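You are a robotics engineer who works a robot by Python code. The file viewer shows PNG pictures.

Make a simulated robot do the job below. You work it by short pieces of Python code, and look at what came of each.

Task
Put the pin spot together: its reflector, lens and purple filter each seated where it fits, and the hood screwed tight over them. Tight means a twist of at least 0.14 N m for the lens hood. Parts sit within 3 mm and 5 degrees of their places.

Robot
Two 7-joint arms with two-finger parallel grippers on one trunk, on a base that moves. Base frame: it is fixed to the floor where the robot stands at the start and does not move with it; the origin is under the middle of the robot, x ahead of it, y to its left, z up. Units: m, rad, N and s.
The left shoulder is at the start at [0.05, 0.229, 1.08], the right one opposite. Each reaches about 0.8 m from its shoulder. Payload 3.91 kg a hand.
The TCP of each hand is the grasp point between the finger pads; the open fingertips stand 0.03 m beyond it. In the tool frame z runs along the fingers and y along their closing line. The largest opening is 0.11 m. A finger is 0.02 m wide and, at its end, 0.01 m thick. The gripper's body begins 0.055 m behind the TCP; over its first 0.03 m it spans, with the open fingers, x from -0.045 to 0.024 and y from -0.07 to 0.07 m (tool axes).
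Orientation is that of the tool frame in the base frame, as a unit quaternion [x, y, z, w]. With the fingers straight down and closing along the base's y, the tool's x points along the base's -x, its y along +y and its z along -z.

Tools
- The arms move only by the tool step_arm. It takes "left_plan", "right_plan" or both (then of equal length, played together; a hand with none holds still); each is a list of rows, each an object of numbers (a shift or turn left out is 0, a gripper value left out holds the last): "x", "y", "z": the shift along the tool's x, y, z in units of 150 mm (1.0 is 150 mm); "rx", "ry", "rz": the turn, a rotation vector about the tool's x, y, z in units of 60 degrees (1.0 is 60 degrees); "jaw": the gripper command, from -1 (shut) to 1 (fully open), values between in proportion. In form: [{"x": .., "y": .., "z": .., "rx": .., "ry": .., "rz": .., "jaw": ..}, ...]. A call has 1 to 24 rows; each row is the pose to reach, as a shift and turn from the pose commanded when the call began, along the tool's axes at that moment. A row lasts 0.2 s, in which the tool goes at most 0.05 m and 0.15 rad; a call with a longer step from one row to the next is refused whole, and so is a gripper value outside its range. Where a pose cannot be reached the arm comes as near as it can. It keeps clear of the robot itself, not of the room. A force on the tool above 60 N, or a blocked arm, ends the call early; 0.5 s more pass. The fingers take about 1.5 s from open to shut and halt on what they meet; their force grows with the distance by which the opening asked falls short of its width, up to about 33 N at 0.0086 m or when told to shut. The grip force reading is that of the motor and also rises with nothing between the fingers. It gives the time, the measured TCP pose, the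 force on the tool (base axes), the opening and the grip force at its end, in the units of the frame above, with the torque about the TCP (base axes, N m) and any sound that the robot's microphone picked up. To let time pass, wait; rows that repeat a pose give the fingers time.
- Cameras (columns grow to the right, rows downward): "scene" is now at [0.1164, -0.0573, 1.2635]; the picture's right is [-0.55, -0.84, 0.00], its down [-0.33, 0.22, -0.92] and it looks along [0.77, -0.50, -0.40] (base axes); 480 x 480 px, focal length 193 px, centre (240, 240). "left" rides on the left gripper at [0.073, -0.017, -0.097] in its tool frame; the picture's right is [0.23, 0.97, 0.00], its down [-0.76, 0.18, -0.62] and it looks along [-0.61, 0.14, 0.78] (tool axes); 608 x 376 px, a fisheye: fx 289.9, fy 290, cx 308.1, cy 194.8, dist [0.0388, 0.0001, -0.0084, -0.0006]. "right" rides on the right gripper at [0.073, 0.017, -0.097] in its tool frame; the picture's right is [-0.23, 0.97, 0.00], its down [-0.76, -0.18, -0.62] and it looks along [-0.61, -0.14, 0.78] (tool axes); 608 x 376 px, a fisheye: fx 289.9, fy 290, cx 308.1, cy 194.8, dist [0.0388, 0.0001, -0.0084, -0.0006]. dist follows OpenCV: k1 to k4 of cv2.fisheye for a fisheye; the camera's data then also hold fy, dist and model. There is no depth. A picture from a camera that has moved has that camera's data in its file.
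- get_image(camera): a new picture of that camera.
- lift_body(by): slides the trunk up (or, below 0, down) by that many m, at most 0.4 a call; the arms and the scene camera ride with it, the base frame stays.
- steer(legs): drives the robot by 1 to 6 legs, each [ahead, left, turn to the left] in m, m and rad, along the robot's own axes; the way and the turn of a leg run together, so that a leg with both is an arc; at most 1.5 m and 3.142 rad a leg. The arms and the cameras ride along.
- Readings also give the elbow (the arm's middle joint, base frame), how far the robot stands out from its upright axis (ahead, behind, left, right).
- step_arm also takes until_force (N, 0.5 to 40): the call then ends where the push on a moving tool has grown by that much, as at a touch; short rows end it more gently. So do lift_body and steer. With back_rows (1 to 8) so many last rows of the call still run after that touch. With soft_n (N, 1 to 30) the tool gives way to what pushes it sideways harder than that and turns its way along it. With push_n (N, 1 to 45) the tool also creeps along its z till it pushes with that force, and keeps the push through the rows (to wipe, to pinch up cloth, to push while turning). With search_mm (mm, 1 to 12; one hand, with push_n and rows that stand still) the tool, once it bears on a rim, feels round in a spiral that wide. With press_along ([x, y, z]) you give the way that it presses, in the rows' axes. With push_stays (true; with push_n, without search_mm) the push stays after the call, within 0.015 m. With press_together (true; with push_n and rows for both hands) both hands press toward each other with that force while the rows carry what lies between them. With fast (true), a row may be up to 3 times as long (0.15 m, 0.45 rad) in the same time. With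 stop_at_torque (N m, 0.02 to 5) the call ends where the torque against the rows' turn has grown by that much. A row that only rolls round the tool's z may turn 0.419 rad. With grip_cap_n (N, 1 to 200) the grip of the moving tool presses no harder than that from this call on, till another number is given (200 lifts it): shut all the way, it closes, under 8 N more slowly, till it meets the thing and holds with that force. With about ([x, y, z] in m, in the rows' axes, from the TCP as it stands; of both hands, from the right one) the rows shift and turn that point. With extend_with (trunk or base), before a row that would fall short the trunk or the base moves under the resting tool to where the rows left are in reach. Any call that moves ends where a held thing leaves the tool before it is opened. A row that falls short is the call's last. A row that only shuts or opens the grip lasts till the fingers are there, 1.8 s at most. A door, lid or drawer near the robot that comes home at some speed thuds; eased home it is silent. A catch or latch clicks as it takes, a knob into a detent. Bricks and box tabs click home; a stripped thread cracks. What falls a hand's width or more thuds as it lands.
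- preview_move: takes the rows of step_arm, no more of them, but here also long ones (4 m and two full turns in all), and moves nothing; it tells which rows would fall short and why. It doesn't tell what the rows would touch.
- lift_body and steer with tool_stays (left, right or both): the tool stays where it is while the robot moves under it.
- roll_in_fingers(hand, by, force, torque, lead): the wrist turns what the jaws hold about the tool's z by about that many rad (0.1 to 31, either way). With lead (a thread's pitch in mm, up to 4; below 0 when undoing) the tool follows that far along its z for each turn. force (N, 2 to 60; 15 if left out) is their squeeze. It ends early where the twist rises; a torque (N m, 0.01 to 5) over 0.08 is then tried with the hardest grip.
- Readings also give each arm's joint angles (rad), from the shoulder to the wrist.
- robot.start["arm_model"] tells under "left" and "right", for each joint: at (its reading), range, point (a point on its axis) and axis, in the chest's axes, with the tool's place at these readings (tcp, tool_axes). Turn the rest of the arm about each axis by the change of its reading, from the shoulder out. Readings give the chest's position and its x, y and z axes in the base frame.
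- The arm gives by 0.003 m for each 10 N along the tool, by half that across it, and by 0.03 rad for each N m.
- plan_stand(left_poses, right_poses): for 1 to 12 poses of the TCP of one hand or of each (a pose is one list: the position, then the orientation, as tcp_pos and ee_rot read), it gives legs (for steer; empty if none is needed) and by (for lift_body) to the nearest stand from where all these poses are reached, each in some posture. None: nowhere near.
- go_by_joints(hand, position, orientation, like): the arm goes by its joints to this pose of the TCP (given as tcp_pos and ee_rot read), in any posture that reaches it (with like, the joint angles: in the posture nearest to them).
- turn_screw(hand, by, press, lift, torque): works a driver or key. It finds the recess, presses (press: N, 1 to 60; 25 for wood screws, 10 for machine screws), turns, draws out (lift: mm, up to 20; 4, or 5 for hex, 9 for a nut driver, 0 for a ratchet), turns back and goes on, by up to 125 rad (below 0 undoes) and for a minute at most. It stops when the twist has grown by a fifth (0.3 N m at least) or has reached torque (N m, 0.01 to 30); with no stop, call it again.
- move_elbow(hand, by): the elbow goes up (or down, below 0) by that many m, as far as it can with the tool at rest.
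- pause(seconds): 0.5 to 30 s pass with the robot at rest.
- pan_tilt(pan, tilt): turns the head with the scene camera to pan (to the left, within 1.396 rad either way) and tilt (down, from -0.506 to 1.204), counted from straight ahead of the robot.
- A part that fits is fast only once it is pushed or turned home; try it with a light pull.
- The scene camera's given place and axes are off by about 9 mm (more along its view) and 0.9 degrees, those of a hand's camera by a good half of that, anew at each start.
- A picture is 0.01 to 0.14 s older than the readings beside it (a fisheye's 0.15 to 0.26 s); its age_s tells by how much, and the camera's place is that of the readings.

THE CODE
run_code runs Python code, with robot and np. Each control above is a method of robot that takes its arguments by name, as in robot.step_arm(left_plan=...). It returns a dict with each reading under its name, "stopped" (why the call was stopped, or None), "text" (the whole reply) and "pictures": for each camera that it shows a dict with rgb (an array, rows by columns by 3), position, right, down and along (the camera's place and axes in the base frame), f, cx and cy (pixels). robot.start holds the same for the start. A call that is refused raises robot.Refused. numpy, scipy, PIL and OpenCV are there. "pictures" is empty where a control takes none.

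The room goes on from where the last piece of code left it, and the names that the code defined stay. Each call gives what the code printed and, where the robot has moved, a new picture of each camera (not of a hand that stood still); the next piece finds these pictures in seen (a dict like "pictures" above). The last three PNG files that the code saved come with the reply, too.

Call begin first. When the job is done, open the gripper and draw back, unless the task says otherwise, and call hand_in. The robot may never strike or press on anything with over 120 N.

Request:
begin()

```text
The code runs in /workdir/runs/start0.
time: 0.0
left_tcp_pos: [0.4156, -0.024, 1.0406]
left_ee_rot: [-0.001, 1.0, 0.0, 0.0]
left_wrist_force: [0.0, -0.5, -0.3]
left_wrist_torque: [0.0, -0.02, -0.02]
left_grip_width: 0.1099
left_grip_force: 0.1
left_joint angles: [1.85, 0.173, -1.438, 1.525, -1.3, 1.758, -1.744]
left_elbow: [0.3468, 0.2628, 1.1673]
right_tcp_pos: [0.2613, -0.382, 1.1203]
right_ee_rot: [0.001, 1.0, 0.001, 0.0]
right_wrist_force: [0.4, 0.3, 0.7]
right_wrist_torque: [0.01, 0.0, 0.03]
right_grip_width: 0.11
right_grip_force: 0.1
right_joint angles: [0.384, 1.881, 0.281, 2.056, -0.949, 1.986, -2.538]
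right_elbow: [0.0318, -0.527, 1.1801]
trunk travel left (down, up): [-0.3, 0.203]
robot x, y, heading: [0.0026, 0.0037, -0.001]
stands out: [0.461, 0.295, 0.32, 0.593]
chest position: [-0.0012, 0.0003, 1.0803]
chest axes: [[1.0, 0.0, 0.0], [0.0, 1.0, 0.0], [0.0, 0.0, 1.0]]
head pan, tilt: [-0.581, 0.408]
at 0 s; pictures: scene, right, left
```

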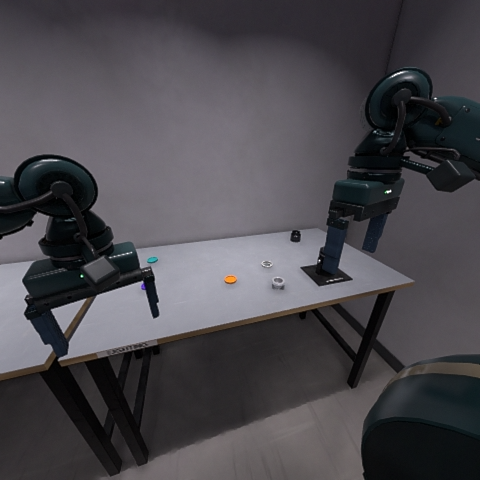

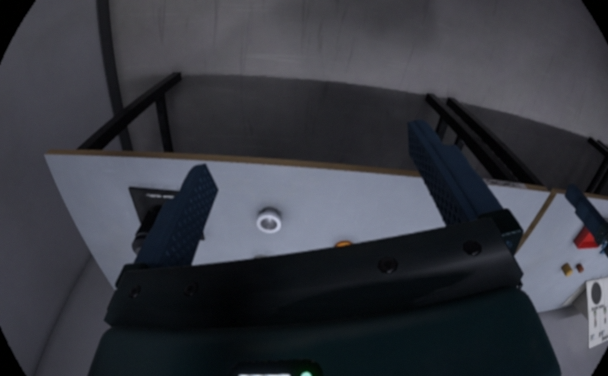

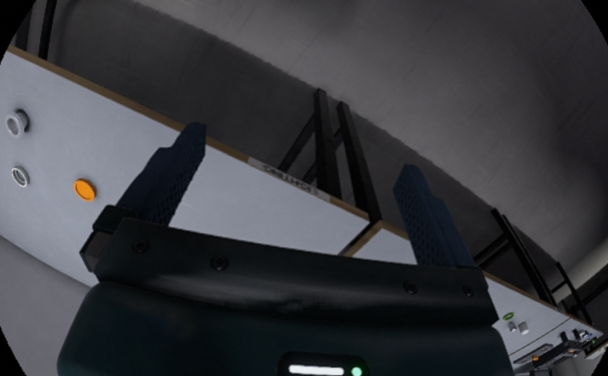

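```python
from PIL import Image
import cv2, json
s=robot.start
print(s.keys())
for k,v in s['pictures'].items():
    print(k,{a:b for a,b in v.items() if a!='rgb'})
print(s['arm_model'])
im=s['pictures']['scene']['rgb']
Image.fromarray(im[200:330,120:380]).resize((1300,650),Image.LANCZOS).save('a.png')
```

```text
dict_keys(['stopped', 'text', 'time', 'left_tcp_pos', 'left_ee_rot', 'left_wrist_force', 'left_wrist_torque', 'left_grip_width', 'left_grip_force', 'left_joint angles', 'left_elbow', 'right_tcp_pos', 'right_ee_rot', 'right_wrist_force', 'right_wrist_torque', 'right_grip_width', 'right_grip_force', 'right_joint angles', 'right_elbow', 'trunk travel left (down, up)', 'robot x, y, heading', 'stands out', 'chest position', 'chest axes', 'head pan, tilt', 'pictures', 'arm_model'])
scene {'position': array([ 0.1164, -0.0573,  1.2635]), 'right': array([-0.5497, -0.8353,  0.    ]), 'down': array([-0.3314,  0.2181, -0.9179]), 'along': array([ 0.7668, -0.5046, -0.3967]), 'f': 193.0, 'cx': 240.0, 'cy': 240.0, 'age_s': 0.038}
right {'position': array([ 0.1889, -0.3669,  1.2194]), 'right': array([ 2.280e-01,  9.737e-01, -9.000e-04]), 'down': array([ 0.7611, -0.1777,  0.6239]), 'along': array([ 0.6073, -0.1428, -0.7815]), 'f': 289.9, 'cx': 308.1, 'cy': 194.8, 'fy': 290.0, 'dist': array([ 0.0388,  0.0001, -0.0084, -0.0006]), 'model': 'fisheye', 'age_s': 0.25}
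left {'position': array([ 0.343 , -0.0398,  1.1344]), 'right': array([-2.285e-01,  9.735e-01,  4.000e-04]), 'down': array([0.7615, 0.1784, 0.6231]), 'along': array([ 0.6065,  0.1427, -0.7822]), 'f': 289.9, 'cx': 308.1, 'cy': 194.8, 'fy': 290.0, 'dist': array([ 0.0388,  0.0001, -0.0084, -0.0006]), 'model': 'fisheye', 'age_s': 0.234}
{'left': {'at': [1.85005, 0.17296, -1.43885, 1.52577, -1.2994, 1.7572, -1.74393], 'range': [[-1.15192, 2.96706], [-0.40143, 2.56563], [-2.56563, 2.56563], [0.03491, 2.51327], [-2.86234, 2.86234], [-2.00713, 2.00713], [-3.00197, 3.00197]], 'point': [[0.05, 0.1646, 0.0], [0.05, 0.229, 0.0], [0.1381, 0.245, 0.0252], [0.3461, 0.2628, 0.0876], [0.3813, 0.1742, 0.1107], [0.416, -0.0232, 0.1485], [0.416, -0.0232, 0.0935]], 'axis': [[0.0, -1.0, 0.0], [-0.2756, 0.0, 0.9613], [-0.947, -0.172, -0.2715], [0.2949, -0.1296, -0.9467], [-0.1703, 0.9678, -0.1855], [0.9849, 0.1733, 0.0], [0.0, 0.0002, 1.0]], 'slides': [False, False, False, False, False, False, False], 'tcp': [0.416, -0.0233, -0.0415], 'tool_axes': [[-1.0, -0.0011, 0.0], [-0.0011, 1.0, -0.0002], [0.0, -0.0002, -1.0]]}, 'right': {'at': [0.38467, 1.88094, 0.28082, 2.05635, -0.94981, 1.98601, -2.53841], 'range': [[-1.15192, 2.96706], [-0.40143, 2.56563], [-2.56563, 2.56563], [0.03491, 2.51327], [-2.86234, 2.86234], [-2.00713, 2.00713], [-3.00197, 3.00197]], 'point': [[0.05, -0.1646, 0.0], [0.05, -0.229, 0.0], [0.0394, -0.3176, 0.0263], [0.0303, -0.5225, 0.0998], [0.108, -0.4887, 0.1491], [0.2617, -0.3828, 0.2314], [0.2617, -0.3828, 0.1764]], 'axis': [[0.0, -1.0, 0.0], [-0.9269, 0.0, -0.3753], [-0.1145, -0.9523, 0.2828], [-0.6003, 0.2932, 0.7441], [0.7535, 0.5192, 0.4033], [-0.5673, 0.8235, -0.0003], [0.0, -0.0003, -1.0]], 'slides': [False, False, False, False, False, False, False], 'tcp': [0.2618,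 -0.3829, 0.0414], 'tool_axes': [[-1.0, 0.0, 0.0], [0.0, 1.0, -0.0003], [0.0, -0.0003, -1.0]]}}
at 0 s; pictures: a.png
```

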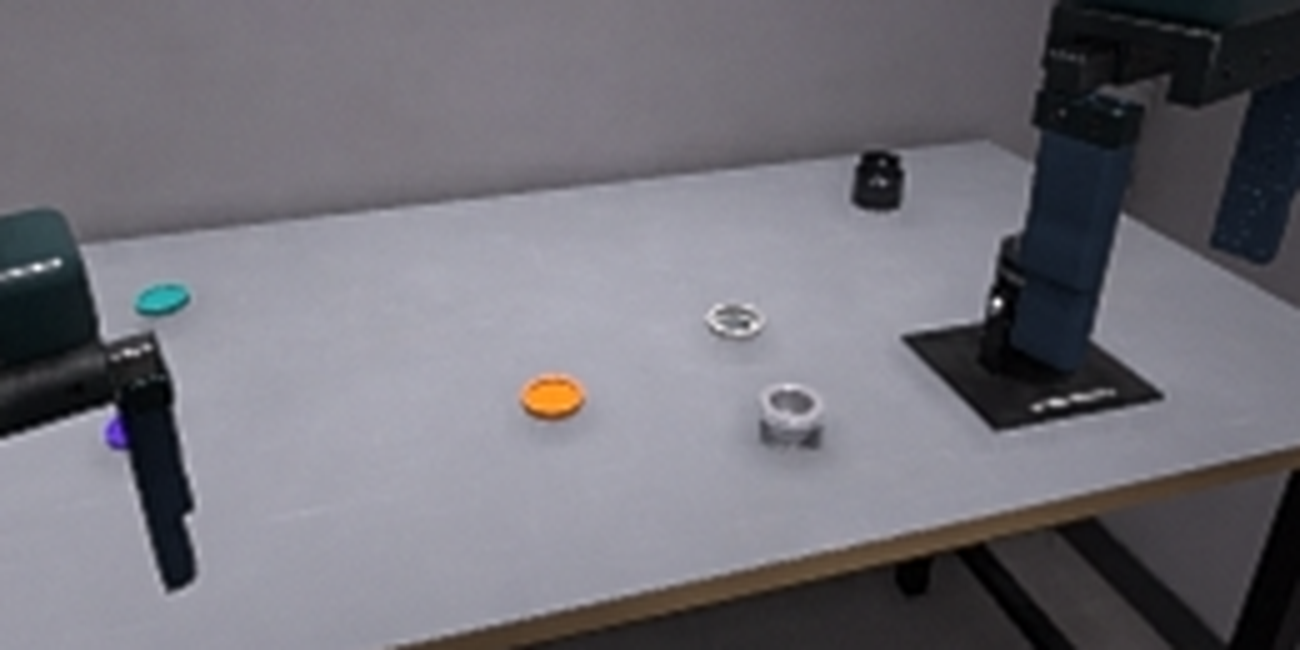

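```python
from scipy.spatial.transform import Rotation as Rot
np.set_printoptions(precision=4,suppress=True,linewidth=160)
def ray(p,u,v):
    if p.get('model')=='fisheye':
        K=np.array([[p['f'],0,p['cx']],[0,p['fy'],p['cy']],[0,0,1.]])
        x=(u-p['cx'])/p['f']; y=(v-p['cy'])/p['fy']
        td=np.hypot(x,y); k=p['dist']; t=td
        for _ in range(20):
            t=td/(1+k[0]*t**2+k[1]*t**4+k[2]*t**6+k[3]*t**8)
        d=np.array([np.sin(t)*x/max(td,1e-9),np.sin(t)*y/max(td,1e-9),np.cos(t)])
    else:
        d=np.array([(u-p['cx'])/p['f'],(v-p['cy'])/p['f'],1.])
    d=d[0]*np.array(p['right'])+d[1]*np.array(p['down'])+d[2]*np.array(p['along'])
    return np.array(p['position']),d/np.linalg.norm(d)
def proj(p,X):
    X=np.atleast_2d(X)-np.array(p['position'])
    x=X@p['right'];y=X@p['down'];z=X@p['along']
    if p.get('model')=='fisheye':
        r=np.hypot(x,y);t=np.arctan2(r,z);k=p['dist']
        td=t*(1+k[0]*t**2+k[1]*t**4+k[2]*t**6+k[3]*t**8)
        return np.stack([p['cx']+p['f']*td*x/np.maximum(r,1e-12),p['cy']+p['fy']*td*y/np.maximum(r,1e-12)],1)
    return np.stack([p['cx']+p['f']*x/z,p['cy']+p['f']*y/z],1)
def tri(rs):
    A=np.zeros((3,3));b=np.zeros(3)
    for o,d in rs:
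        M=np.eye(3)-np.outer(d,d);A+=M;b+=M@o
    X=np.linalg.solve(A,b)
    return X,[round(float(np.linalg.norm(np.cross(X-o,d))),4) for o,d in rs]
def onz(p,u,v,z):
    o,d=ray(p,u,v);return o+d*(z-o[2])/d[2]
P=s['pictures']
print('orange',tri([ray(P['scene'],230.5,279.5),ray(P['left'],85,189),ray(P['right'],344,245)]))
print('refl',tri([ray(P['scene'],278,280.5),ray(P['left'],15,125),ray(P['right'],269,222)]))
print('lens',tri([ray(P['scene'],267,264),ray(P['left'],20,177)]))
for n,uv in dict(orange=(230.5,279.5),refl=(278,286),lens=(267,264),hood=(295.5,240),teal=(152,260),purple=(144,287),body=(326,274),c1=(414,282),c2=(318,228),e=(100,352)).items():
    print(n,onz(P['scene'],*uv,0.75))
```

```text
orange (array([ 0.7153, -0.4023,  0.7685]), [0.0106, 0.0048, 0.0068])
refl (array([ 0.5816, -0.545 ,  0.7864]), [0.0119, 0.0084, 0.0038])
lens (array([ 0.7528, -0.6415,  0.7511]), [0.0094, 0.0094])
orange [ 0.7542 -0.4252  0.75  ]
refl [ 0.6    -0.5721  0.75  ]
lens [ 0.7685 -0.6547  0.75  ]
hood [ 0.9044 -1.0214  0.75  ]
teal [ 1.1428 -0.1629  0.75  ]
purple [ 0.9108 -0.0871  0.75  ]
body [ 0.5426 -0.8283  0.75  ]
c1 [ 0.2878 -1.0992  0.75  ]
c2 [ 0.971  -1.3511  0.75  ]
e [0.6541 0.0686 0.75  ]
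at 0 s; pictures: none, as the robot has not moved
```

```python
ims=[]
views={}
for pan,tilt in [(-1.3,0.6),(-0.3,0.9),(0.6,0.5)]:
    r=robot.pan_tilt(pan=pan,tilt=tilt)
    p=r['pictures'].get('scene') or robot.get_image(camera='scene')['pictures']['scene']
    views[(pan,tilt)]=p
    ims.append(p['rgb'])
print(r['text'])
Image.fromarray(np.hstack(ims)).save('a.png')
```

```text
time: 4.8
left_tcp_pos: [0.4156, -0.024, 1.0406]
left_ee_rot: [-0.001, 1.0, 0.0, 0.0]
left_wrist_force: [-0.3, 0.2, 1.1]
left_wrist_torque: [-0.02, -0.01, 0.02]
left_grip_width: 0.1099
left_grip_force: 0.1
left_joint angles: [1.85, 0.173, -1.438, 1.525, -1.3, 1.758, -1.744]
left_elbow: [0.3468, 0.2628, 1.1673]
right_tcp_pos: [0.2612, -0.382, 1.1203]
right_ee_rot: [0.001, 1.0, 0.001, 0.0]
right_wrist_force: [-0.8, -0.2, 0.1]
right_wrist_torque: [-0.01, 0.02, 0.0]
right_grip_width: 0.11
right_grip_force: 0.0
right_joint angles: [0.384, 1.881, 0.281, 2.056, -0.949, 1.986, -2.538]
right_elbow: [0.0318, -0.527, 1.1801]
trunk travel left (down, up): [-0.3, 0.203]
robot x, y, heading: [0.0026, 0.0037, -0.001]
stands out: [0.461, 0.295, 0.32, 0.593]
chest position: [-0.0012, 0.0003, 1.0803]
chest axes: [[1.0, 0.0, 0.0], [0.0, 1.0, 0.0], [0.0, 0.0, 1.0]]
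head pan, tilt: [0.599, 0.499]
at 5 s; pictures: scene, a.png
```

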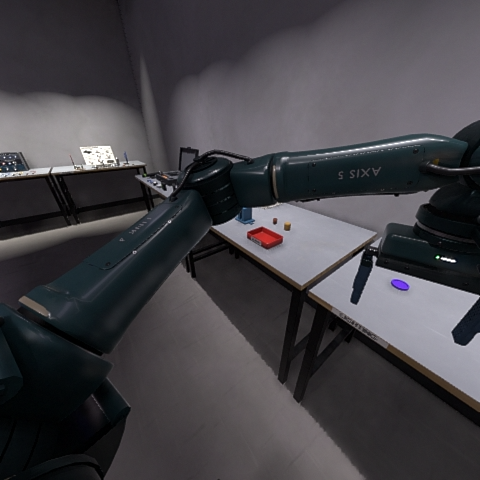

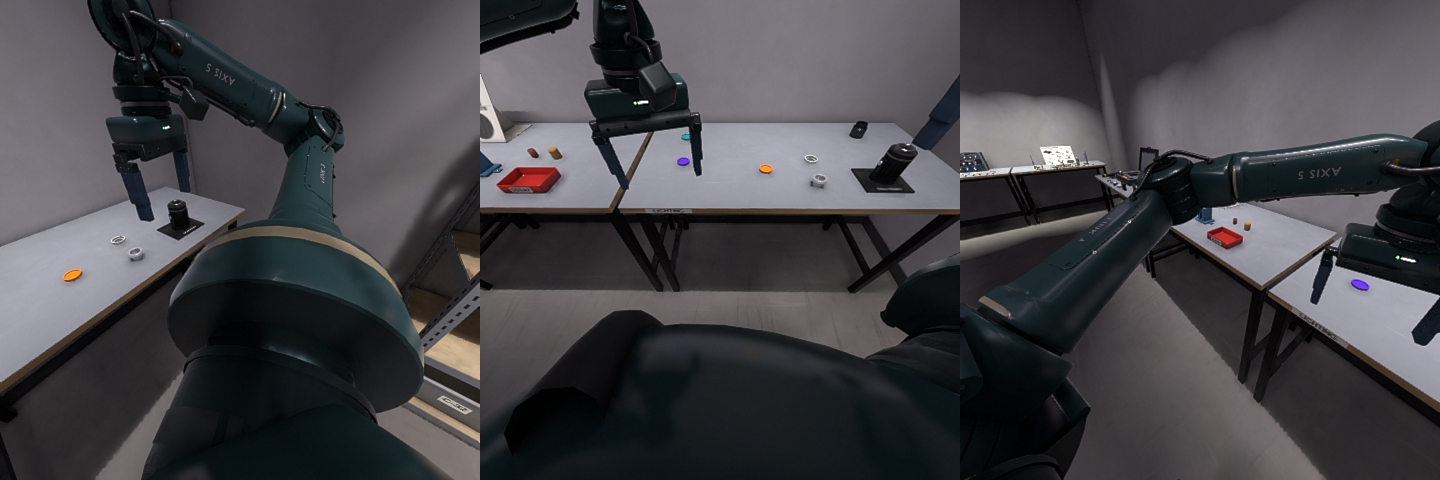

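```python
p=views[(-0.3,0.9)]
for n,uv in dict(eL=(140,209),eR=(478,209),legR=(371,291),legL=(195,288),bR=(415,123),bL=(170,123),hood=(378,135),body=(403,179),purple=(203,162),refl=(339,185),lens=(331,160)).items():
    print(n,onz(p,*uv,0.76 if 'leg' not in n else 0))
p=views[(-1.3,0.6)]
for n,uv in dict(shelf=(420,350),shelf2=(440,420),sh3=(420,400),w=(400,290)).items():
    print(n,onz(p,*uv,0),onz(p,*uv,0.2))
Image.fromarray(p['rgb']).resize((960,960),Image.LANCZOS).save('a.png')
Image.fromarray(views[(-0.3,0.9)]['rgb'][100:220,260:480]).resize((1320,720),Image.LANCZOS).save('b.png')
h=-0.3
def Rdown(yaw,tilt=0):
    return Rot.from_euler('z',yaw)*Rot.from_euler('y',-tilt)*Rot.from_quat([0,1,0,0])
q=list(Rdown(h).as_quat())
print(robot.plan_stand(right_poses=[[0.54,-0.83,0.92]+q,[0.6,-0.57,0.79]+q,[0.77,-0.65,0.79]+q])['text'])
print(robot.plan_stand(right_poses=[[0.9,-1.02,0.8]+q])['text'])
```

```text
eL [0.6867 0.1579 0.76  ]
eR [ 0.341  -0.9574  0.76  ]
legR [ 0.3578 -1.0135  0.    ]
legL [0.7254 0.1005 0.    ]
bR [ 0.9798 -1.3569  0.76  ]
bL [ 1.4004 -0.0001  0.76  ]
hood [ 0.915  -1.0398  0.76  ]
body [ 0.5587 -0.8504  0.76  ]
purple [ 0.9238 -0.1055  0.76  ]
refl [ 0.6007 -0.5807  0.76  ]
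lens [ 0.7704 -0.6573  0.76  ]
shelf [-0.8624 -0.977   0.    ] [-0.7148 -0.8353  0.2   ]
shelf2 [-0.8008 -0.6211  0.    ] [-0.6631 -0.5365  0.2   ]
sh3 [-0.7443 -0.6857  0.    ] [-0.6157 -0.5907  0.2   ]
w [-0.9303 -1.4934  0.    ] [-0.7717 -1.2686  0.2   ]
legs: [[0.3, -0.225, 0.0]]
by: 0.0
legs: None
by: None
at 5 s; pictures: scene, a.png, b.png
```

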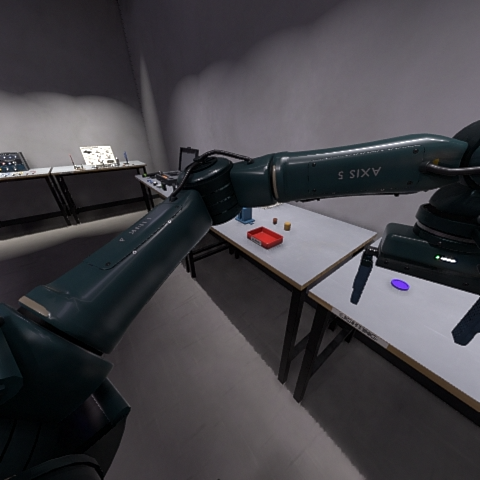

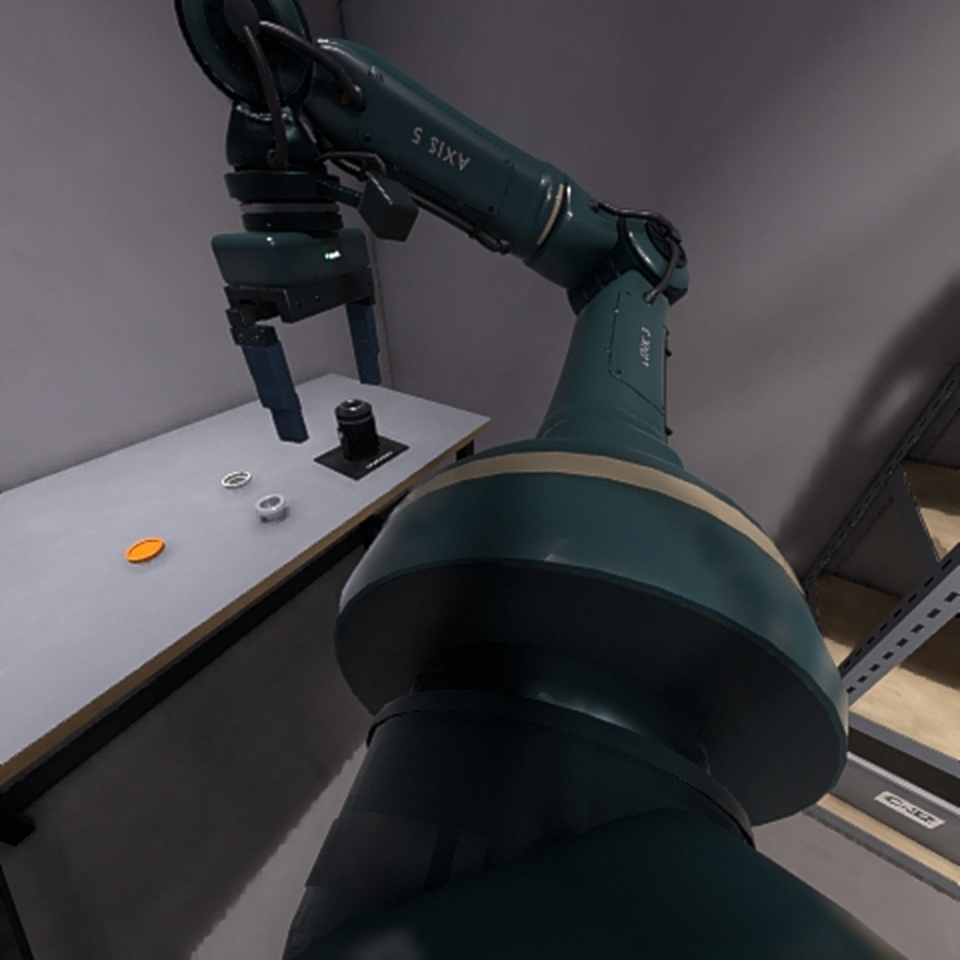

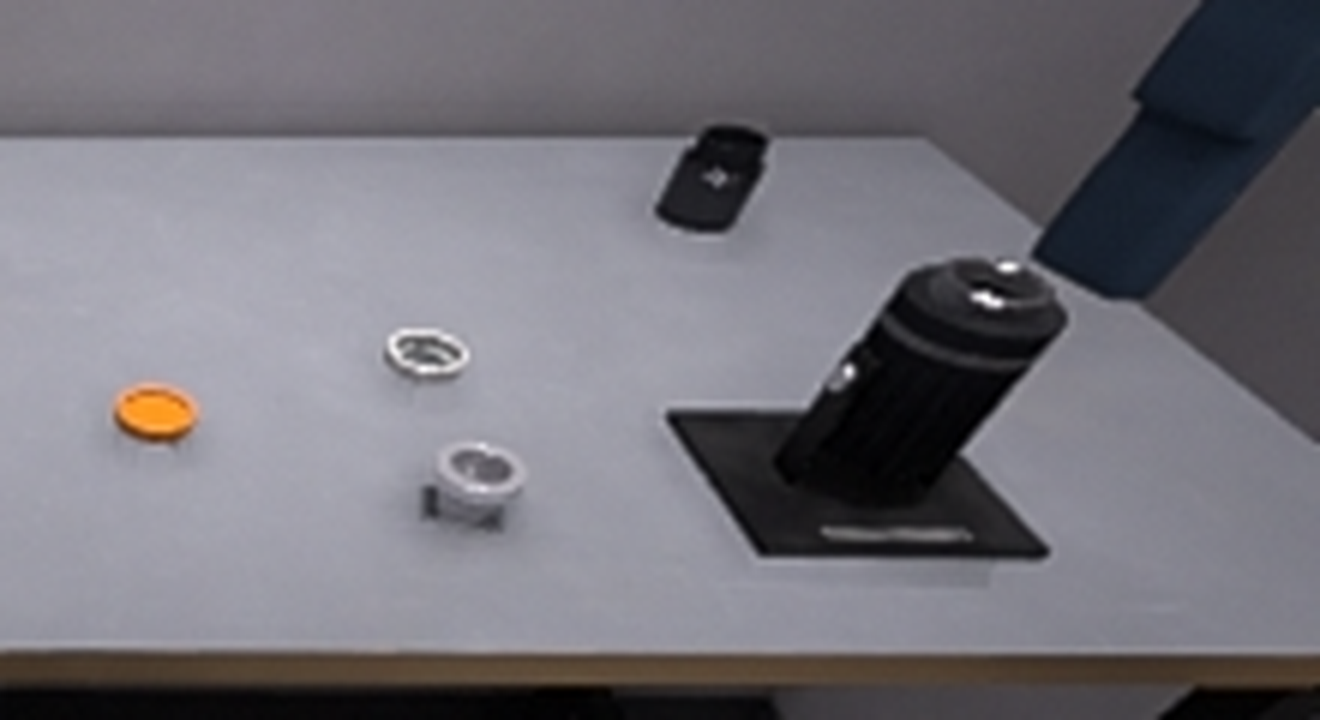

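```python
h=-0.30
nn=np.array([np.cos(h),np.sin(h),0]);tt=np.array([-np.sin(h),np.cos(h),0])
def T(X): return np.array([X@nn,X@tt,X[2]])
def B(n,t,z): return nn*n+tt*t+np.array([0,0,z])
print(T(onz(P['scene'],402,368,0)),T(onz(P['scene'],375,348,0)))
print(T(onz(P['right'],108,30,0)),T(onz(P['right'],122,110,0)))
print(T(onz(P['right'],178,78,0)),T(onz(P['right'],46,153,0.76)))
Image.fromarray(P['scene']['rgb'][240:480,240:480]).resize((720,720),Image.LANCZOS).save('a.png')
```

```text
[ 0.625  -1.2624  0.    ] [ 0.7857 -1.2216  0.    ]
[ 0.3835 -1.1853  0.    ] [ 0.7871 -1.1888  0.    ]
[ 0.6389 -0.8503  0.    ] [ 0.5719 -0.9     0.76  ]
at 5 s; pictures: a.png
```

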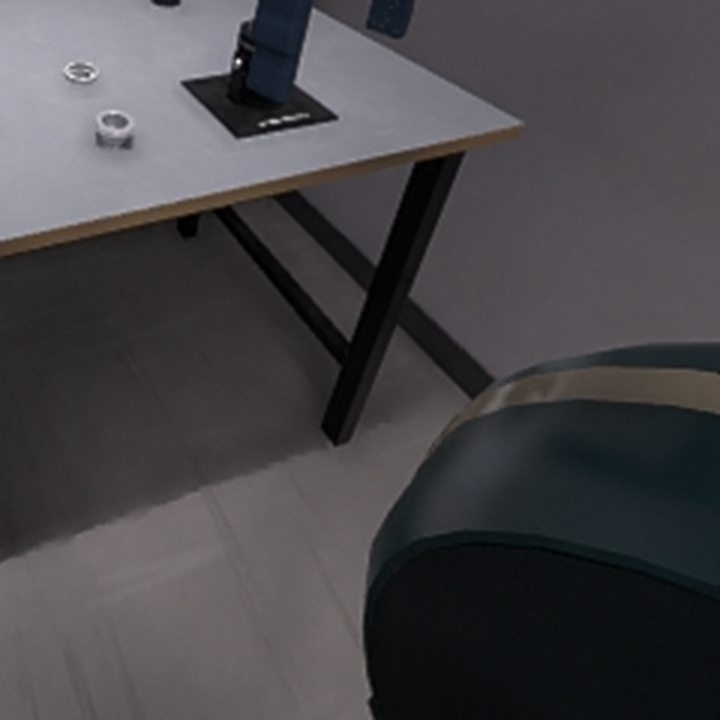

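```python
r=robot.pan_tilt(pan=-0.1,tilt=0.75)
r=robot.steer(legs=[[0,0,-0.30],[0.26,-0.36,0]])
print(r['text'])
```

```text
time: 11.0
left_tcp_pos: [0.5335, -0.5679, 1.0383]
left_ee_rot: [0.149, 0.989, 0.0, 0.0]
left_wrist_force: [-0.2, 0.1, 0.1]
left_wrist_torque: [-0.02, 0.0, 0.01]
left_grip_width: 0.1099
left_grip_force: 0.1
left_joint angles: [1.85, 0.173, -1.438, 1.525, -1.299, 1.758, -1.744]
left_elbow: [0.5491, -0.2752, 1.1702]
right_tcp_pos: [0.2774, -0.867, 1.1209]
right_ee_rot: [0.149, 0.989, 0.0, 0.0]
right_wrist_force: [0.1, 0.7, -0.3]
right_wrist_torque: [0.02, -0.03, 0.0]
right_grip_width: 0.11
right_grip_force: 0.0
right_joint angles: [0.384, 1.881, 0.281, 2.056, -0.949, 1.986, -2.538]
right_elbow: [0.0143, -0.9299, 1.1807]
trunk travel left (down, up): [-0.3, 0.203]
robot x, y, heading: [0.1418, -0.4245, -0.301]
stands out: [0.461, 0.295, 0.321, 0.593]
chest position: [0.1412, -0.4225, 1.0786]
chest axes: [[0.9554, -0.2952, 0.0], [0.2952, 0.9554, -0.0002], [0.0001, 0.0002, 1.0]]
head pan, tilt: [-0.099, 0.752]
at 11 s; pictures: scene, right, left
```

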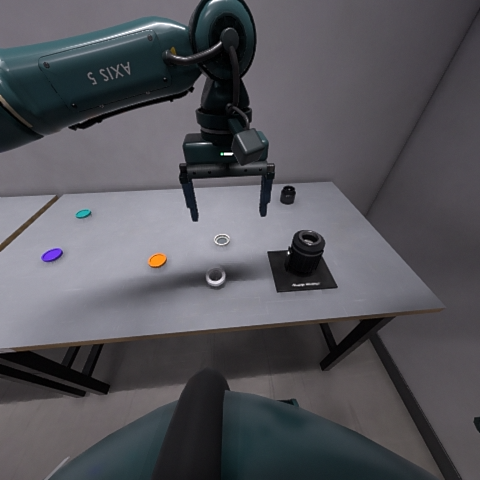

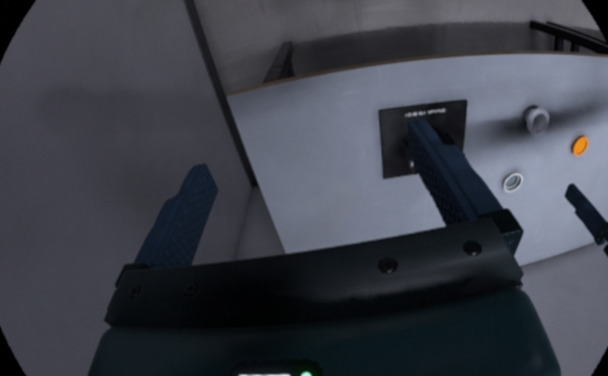

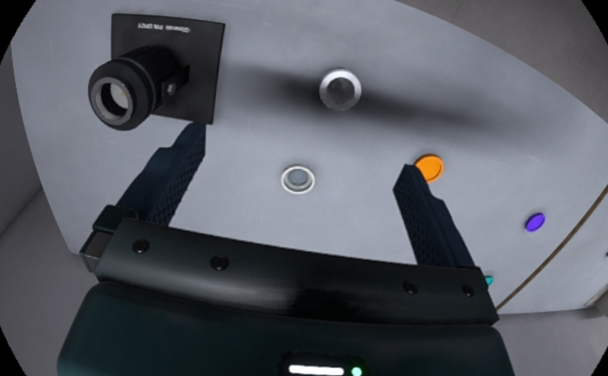

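```python
last=r
def upd(r):
    global last
    last=r; return r
def pose(hand,r=None):
    r=r or last
    return np.array(r[hand+'_tcp_pos'],float),Rot.from_quat(r[hand+'_ee_rot'])
def rows_to(hand,pos,R=None,step=0.04,rstep=0.12,jaw=None,hold=0,minn=1):
    p0,R0=pose(hand)
    if R is None: R=R0
    d=R0.inv().apply(np.array(pos)-p0); rv=(R0.inv()*R).as_rotvec()
    n=int(max(minn,np.ceil(np.linalg.norm(d)/step),np.ceil(np.linalg.norm(rv)/rstep)))
    rows=[]
    for i in range(1,n+1):
        f=i/n
        a=d*f/0.15;b=rv*f/np.radians(60)
        row=dict(x=a[0],y=a[1],z=a[2],rx=b[0],ry=b[1],rz=b[2])
        row={k:float(v) for k,v in row.items()}
        if jaw is not None: row['jaw']=float(jaw)
        rows.append(row)
    rows+= [dict(rows[-1]) for _ in range(hold)]
    return rows
def brief(hand,r=None):
    r=r or last
    p,R=pose(hand,r)
    print(hand,'T',T(p),'zax',T(R.apply([0,0,1])),'yaw',round(float(np.degrees(np.arctan2(-R.apply([1,0,0])[1],-R.apply([1,0,0])[0])-h)),1),'F',T(np.array(r[hand+'_wrist_force'])).round(1),'Tq',T(np.array(r[hand+'_wrist_torque'])).round(2),'w',r[hand+'_grip_width'],'gf',r[hand+'_grip_force'],'stop',r['stopped'], [ (k,r[k]) for k in r if 'sound' in k])
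def move(hand,pos,R=None,step=0.04,rstep=0.12,jaw=None,hold=0,quiet=False,**kw):
    while True:
        rows=rows_to(hand,pos,R,step,rstep,jaw,hold)
        more=len(rows)>24
        r=upd(robot.step_arm(**{hand+'_plan':rows[:24]},**kw))
        if not more or r['stopped']: break
    if not quiet: brief(hand)
    return r
def prev(hand,pos,R=None):
    print(robot.preview_move(**{hand+'_plan':rows_to(hand,pos,R,0.08,0.25)[:24]})['text'])
def Rd(yawdeg=0,tiltdeg=0):
    return Rdown(h+np.radians(yawdeg),np.radians(tiltdeg))
def pic(c): return robot.get_image(camera=c)['pictures'][c]
def crop(p,u,v,rad=50,sc=6,gam=1.0):
    im=Image.fromarray((255*(p['rgb']/255.)**gam).astype(np.uint8)).crop((int(u-rad),int(v-rad),int(u+rad),int(v+rad)))
    return np.array(im.resize((2*rad*sc,2*rad*sc),Image.BICUBIC))
def save(name,*ims): Image.fromarray(np.hstack(ims)).save(name)
pl=seen['left'];L0=pl;S1=seen['scene'];R1=seen['right']
save('a.png',crop(pl,150,75,75,5,0.6))
save('b.png',crop(pl,340,89,35,8),crop(pl,298,179,35,8))
save('c.png',crop(S1,216,277,25,10),crop(S1,222,240,25,10),crop(S1,288,195,25,10,0.6))
print(last['left_ee_rot'],last['left_tcp_pos'])
print(tri([ray(L0,298,179),ray(S1,222,240),ray(R1,513,183)]))
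print(tri([ray(L0,340,89),ray(S1,216,275),ray(R1,537,120)]))
print(tri([ray(L0,429,168),ray(S1,157.5,260.5),ray(R1,579.5,145.5)]))
```

```text
[0.149, 0.989, 0.0, 0.0] [0.5335, -0.5679, 1.0383]
(array([ 0.7152, -0.5973,  0.7793]), [0.0052, 0.0047, 0.0022])
(array([ 0.5722, -0.5324,  0.7937]), [0.0033, 0.0056, 0.0032])
(array([ 0.7152, -0.3864,  0.7688]), [0.0057, 0.0053, 0.0027])
at 11 s; pictures: a.png, b.png, c.png
```

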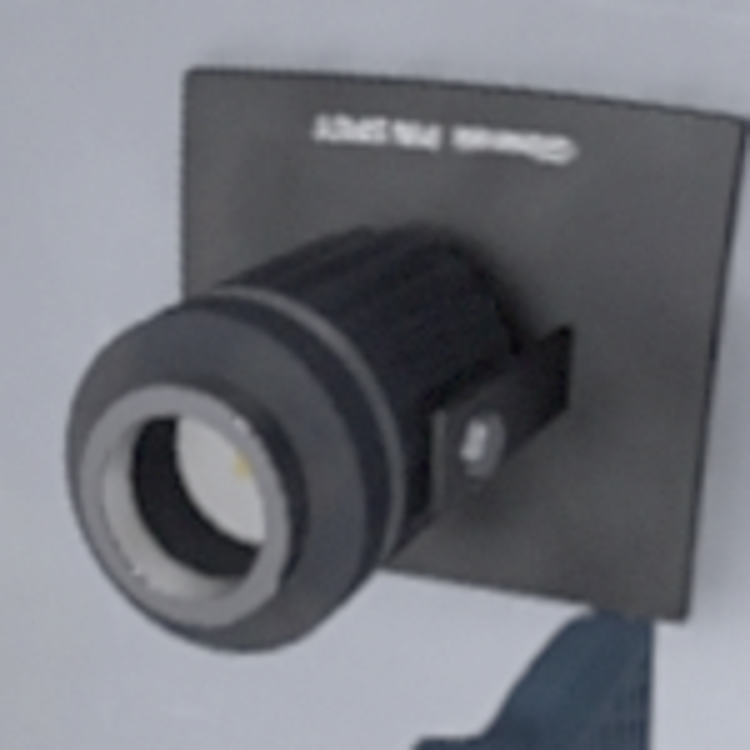

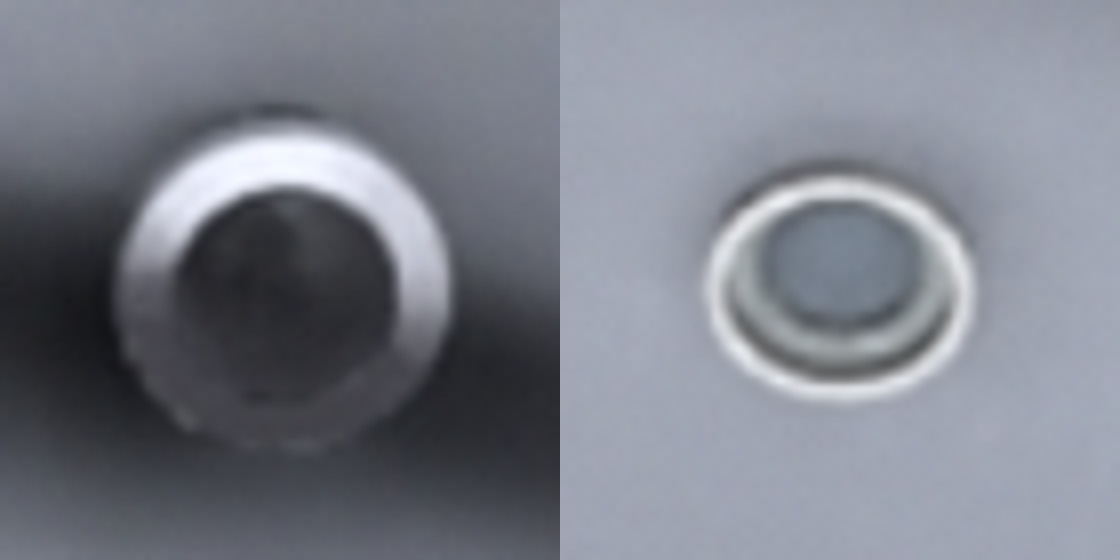

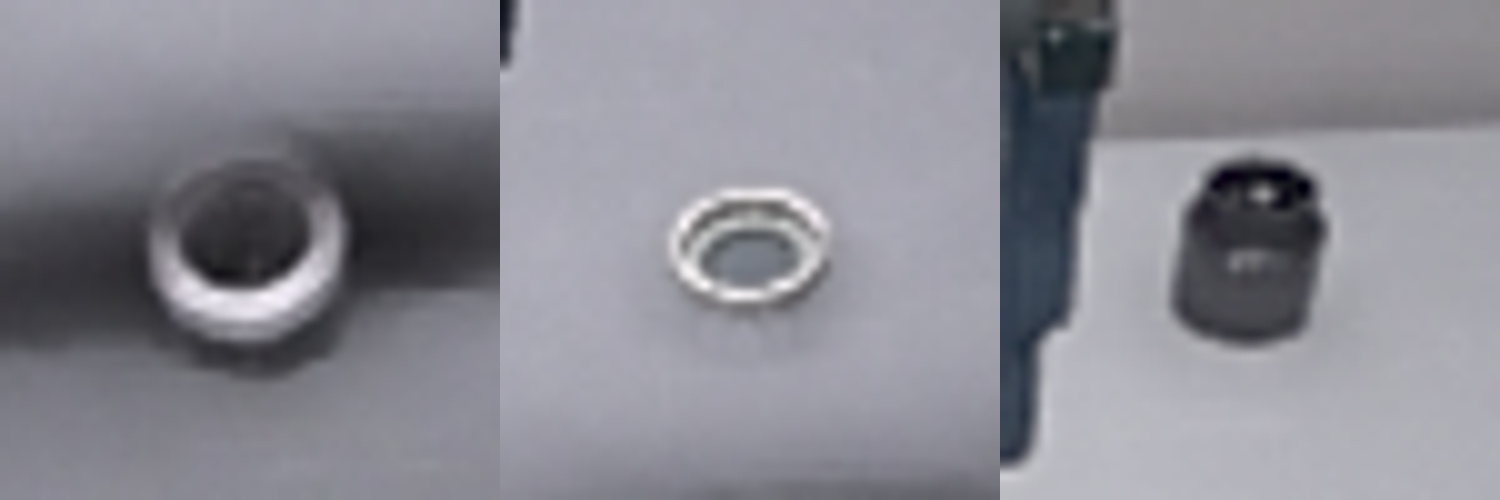

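```python
VL=[L0]
move('left',B(0.68,-0.35,0.90),Rd(0,0),hold=2)
p=pic('left');VL.append(p)
refl=np.array([0.5722,-0.5324,0.79]);lens=np.array([0.7152,-0.5973,0.775])
print(T(refl),T(lens))
uv=proj(p,[refl,lens]);print(uv)
save('a.png',crop(p,*uv[0],50,6),crop(p,*uv[1],50,6))
```

```text
left T [ 0.6775 -0.3507  0.9007] zax [ 0.  0. -1.] yaw 0.1 F [-0.2 -0.2  0.5] Tq [-0.01 -0.01  0.02] w 0.1099 gf 0.1 stop None []
[ 0.704  -0.3395  0.79  ] [ 0.8598 -0.3593  0.775 ]
[[314.8106 133.8991]
 [265.2325 244.2844]]
at 12 s; pictures: scene, left, a.png
```

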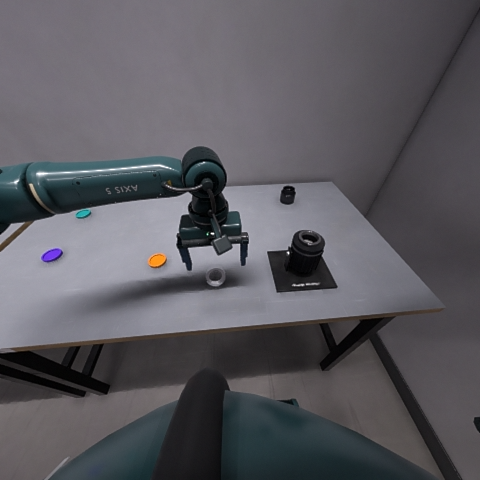

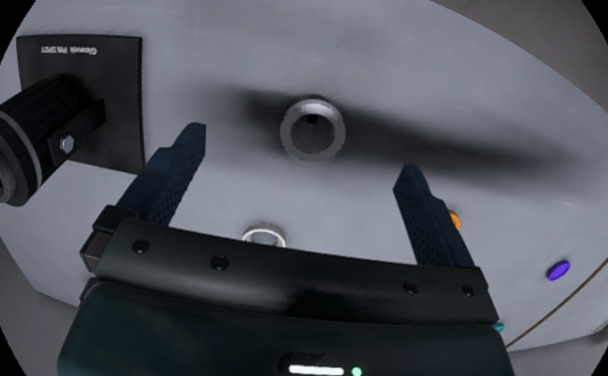

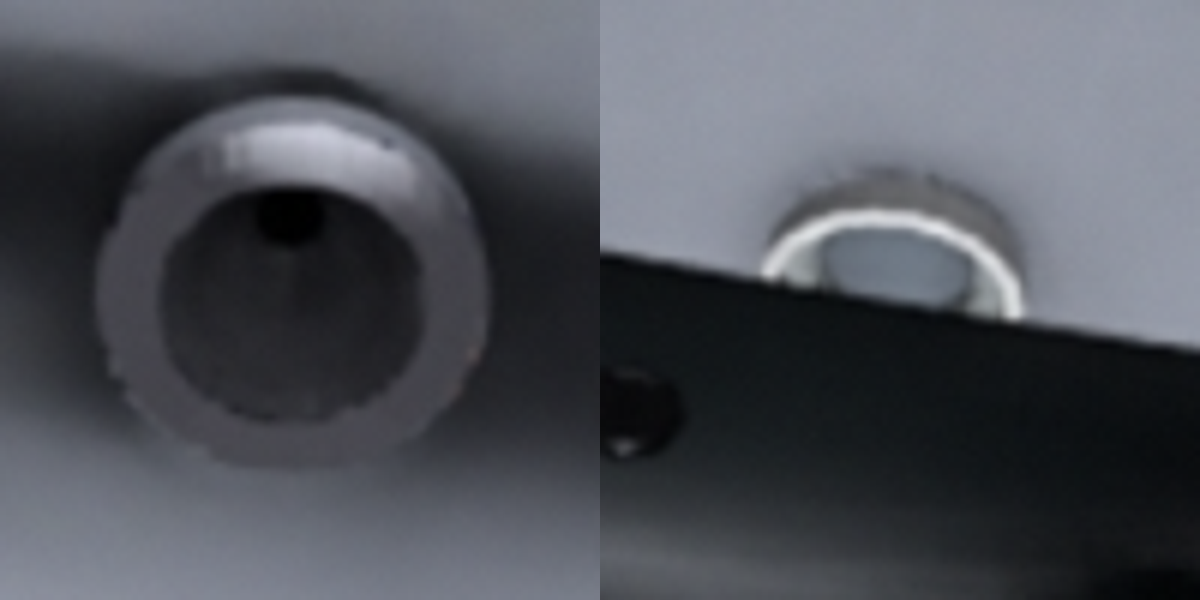

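```python
prev('left',B(0.63,-0.35,0.84),Rd(0,35))
move('left',B(0.63,-0.35,0.84),Rd(0,35),hold=2)
p=pic('left');VL.append(p)
uv=proj(p,[refl,lens]);print(uv)
save('a.png',crop(p,*uv[0],50,6,0.8),crop(p,*uv[1],50,6,0.8))
```

```text
every row is in reach
left T [ 0.6317 -0.3486  0.8406] zax [ 0.576   0.0031 -0.8174] yaw 0.2 F [-0.8 -0.  -1. ] Tq [-0.04 -0.02 -0.03] w 0.1099 gf 0.1 stop None []
[[313.9648 155.7274]
 [273.8635 190.8119]]
at 14 s; pictures: scene, left, a.png
```

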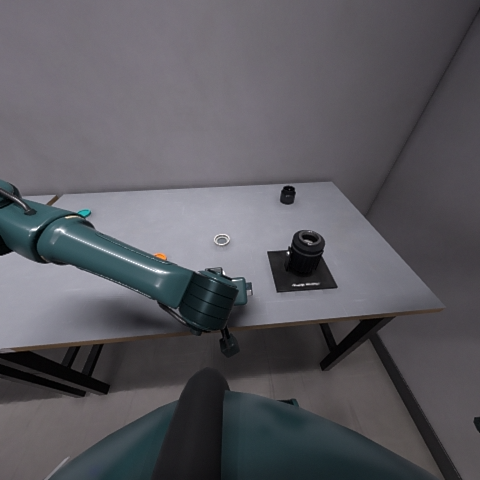

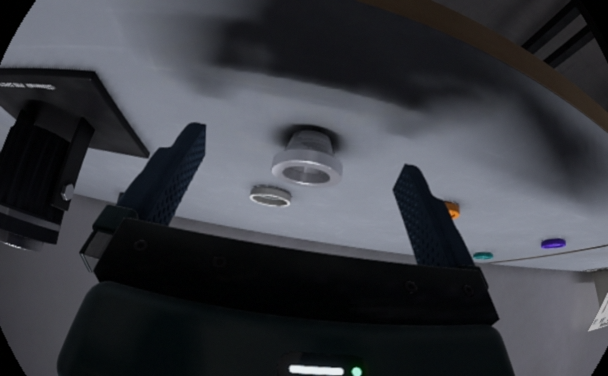

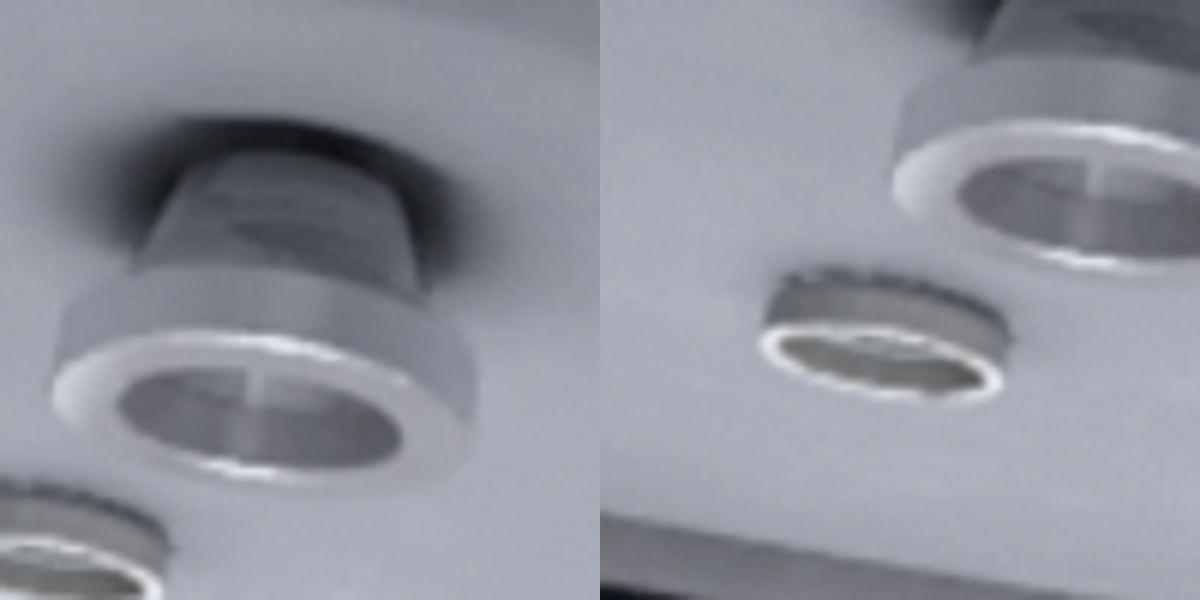

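```python
def virt(p,X,half=0.04,N=600,gam=0.8,up=None):
    o=np.array(p['position']);a=np.array(X)-o;D=np.linalg.norm(a);a/=D
    upv=np.array([0,0,1.]) if up is None else np.array(up)
    rt=np.cross(a,upv);rt/=np.linalg.norm(rt);dn=np.cross(a,rt)
    g=(np.arange(N)-N/2)/(N/2)*half
    U,V=np.meshgrid(g,g)
    pts=np.array(X)+U.reshape(-1,1)*rt+V.reshape(-1,1)*dn
    uv=proj(p,pts).astype(np.float32)
    im=cv2.remap(p['rgb'],uv[:,0].reshape(N,N),uv[:,1].reshape(N,N),cv2.INTER_CUBIC)
    im=(255*(im/255.)**gam).astype(np.uint8)
    return dict(rgb=im,position=o,right=rt,down=dn,along=a,f=N/2/half*D,cx=N/2,cy=N/2)
move('left',B(0.66,-0.36,0.88),Rd(0,35))
move('left',B(0.80,-0.37,0.84),Rd(0,35),hold=2)
p=pic('left');VL.append(p)
save('a.png',virt(p,lens)['rgb'],virt(VL[2],lens)['rgb'])
save('b.png',virt(VL[2],refl)['rgb'],virt(VL[2],B(0.745,-0.585,0.84),0.1,gam=0.55)['rgb'])
```

```text
left T [ 0.6608 -0.3622  0.8798] zax [ 0.57   -0.0041 -0.8216] yaw -0.3 F [ 0.2 -0.4  0.4] Tq [0.02 0.02 0.01] w 0.1099 gf 0.0 stop None []
left T [ 0.7995 -0.3688  0.8399] zax [ 0.5744  0.0023 -0.8185] yaw 0.0 F [0.1 0.1 0.5] Tq [-0.    0.01 -0.03] w 0.1099 gf 0.1 stop None []
at 17 s; pictures: scene, left, a.png, b.png
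```

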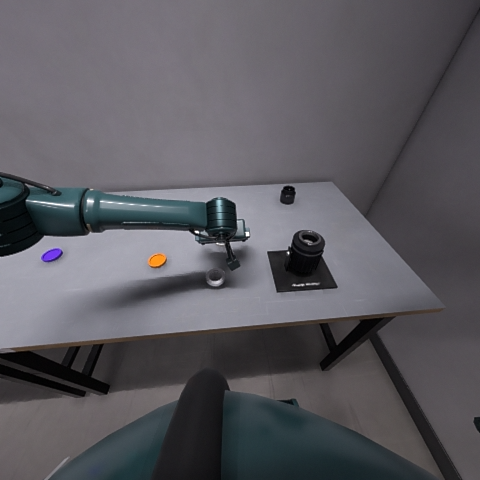

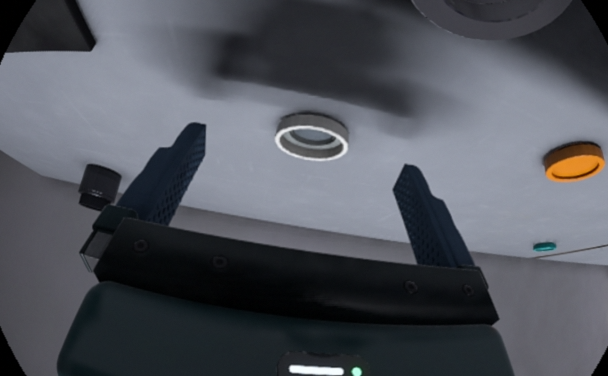

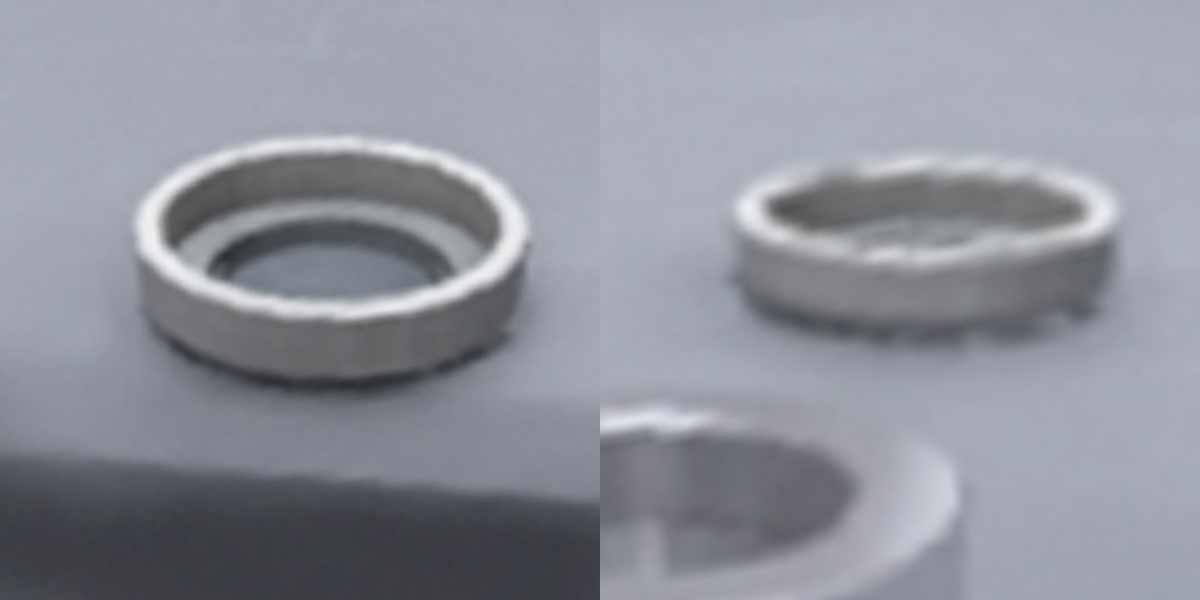

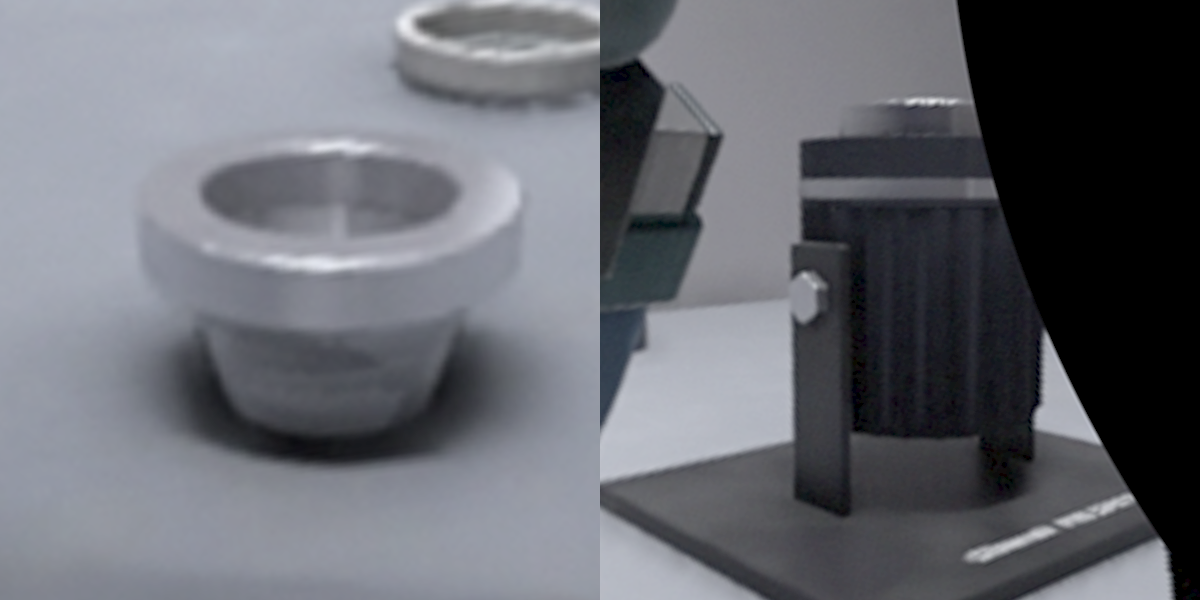

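```python
orange=np.array([0.7152,-0.3864,0.772])
hoodX,e=tri([ray(VL[3],100,185),ray(S1,288,195),ray(P['scene'],295.5,236)]);print(T(hoodX),e)
save('a.png',virt(VL[3],orange)['rgb'],virt(VL[3],hoodX,0.06,gam=0.5)['rgb'])
move('left',B(0.66,-0.36,0.88),Rd(0,35))
move('left',B(0.68,-0.27,0.84),Rd(0,50))
p=pic('left');VL.append(p)
save('b.png',virt(p,orange)['rgb'],virt(p,lens)['rgb'])
save('c.png',virt(p,refl)['rgb'],virt(p,hoodX,0.06,gam=0.5)['rgb'])
```

```text
[ 1.1083 -0.6591  0.7985] [0.0065, 0.0049, 0.0109]
left T [ 0.6609 -0.3594  0.8796] zax [ 0.5763  0.0013 -0.8172] yaw 0.2 F [ 1.2 -0.6  0.3] Tq [-0.02  0.02  0.  ] w 0.1099 gf 0.0 stop None []
left T [ 0.6792 -0.2715  0.8401] zax [ 0.7613 -0.009  -0.6484] yaw -0.3 F [-0.4 -0.8 -0.2] Tq [ 0.   -0.01  0.03] w 0.1099 gf 0.1 stop None []
at 19 s; pictures: scene, left, a.png, b.png, c.png
```

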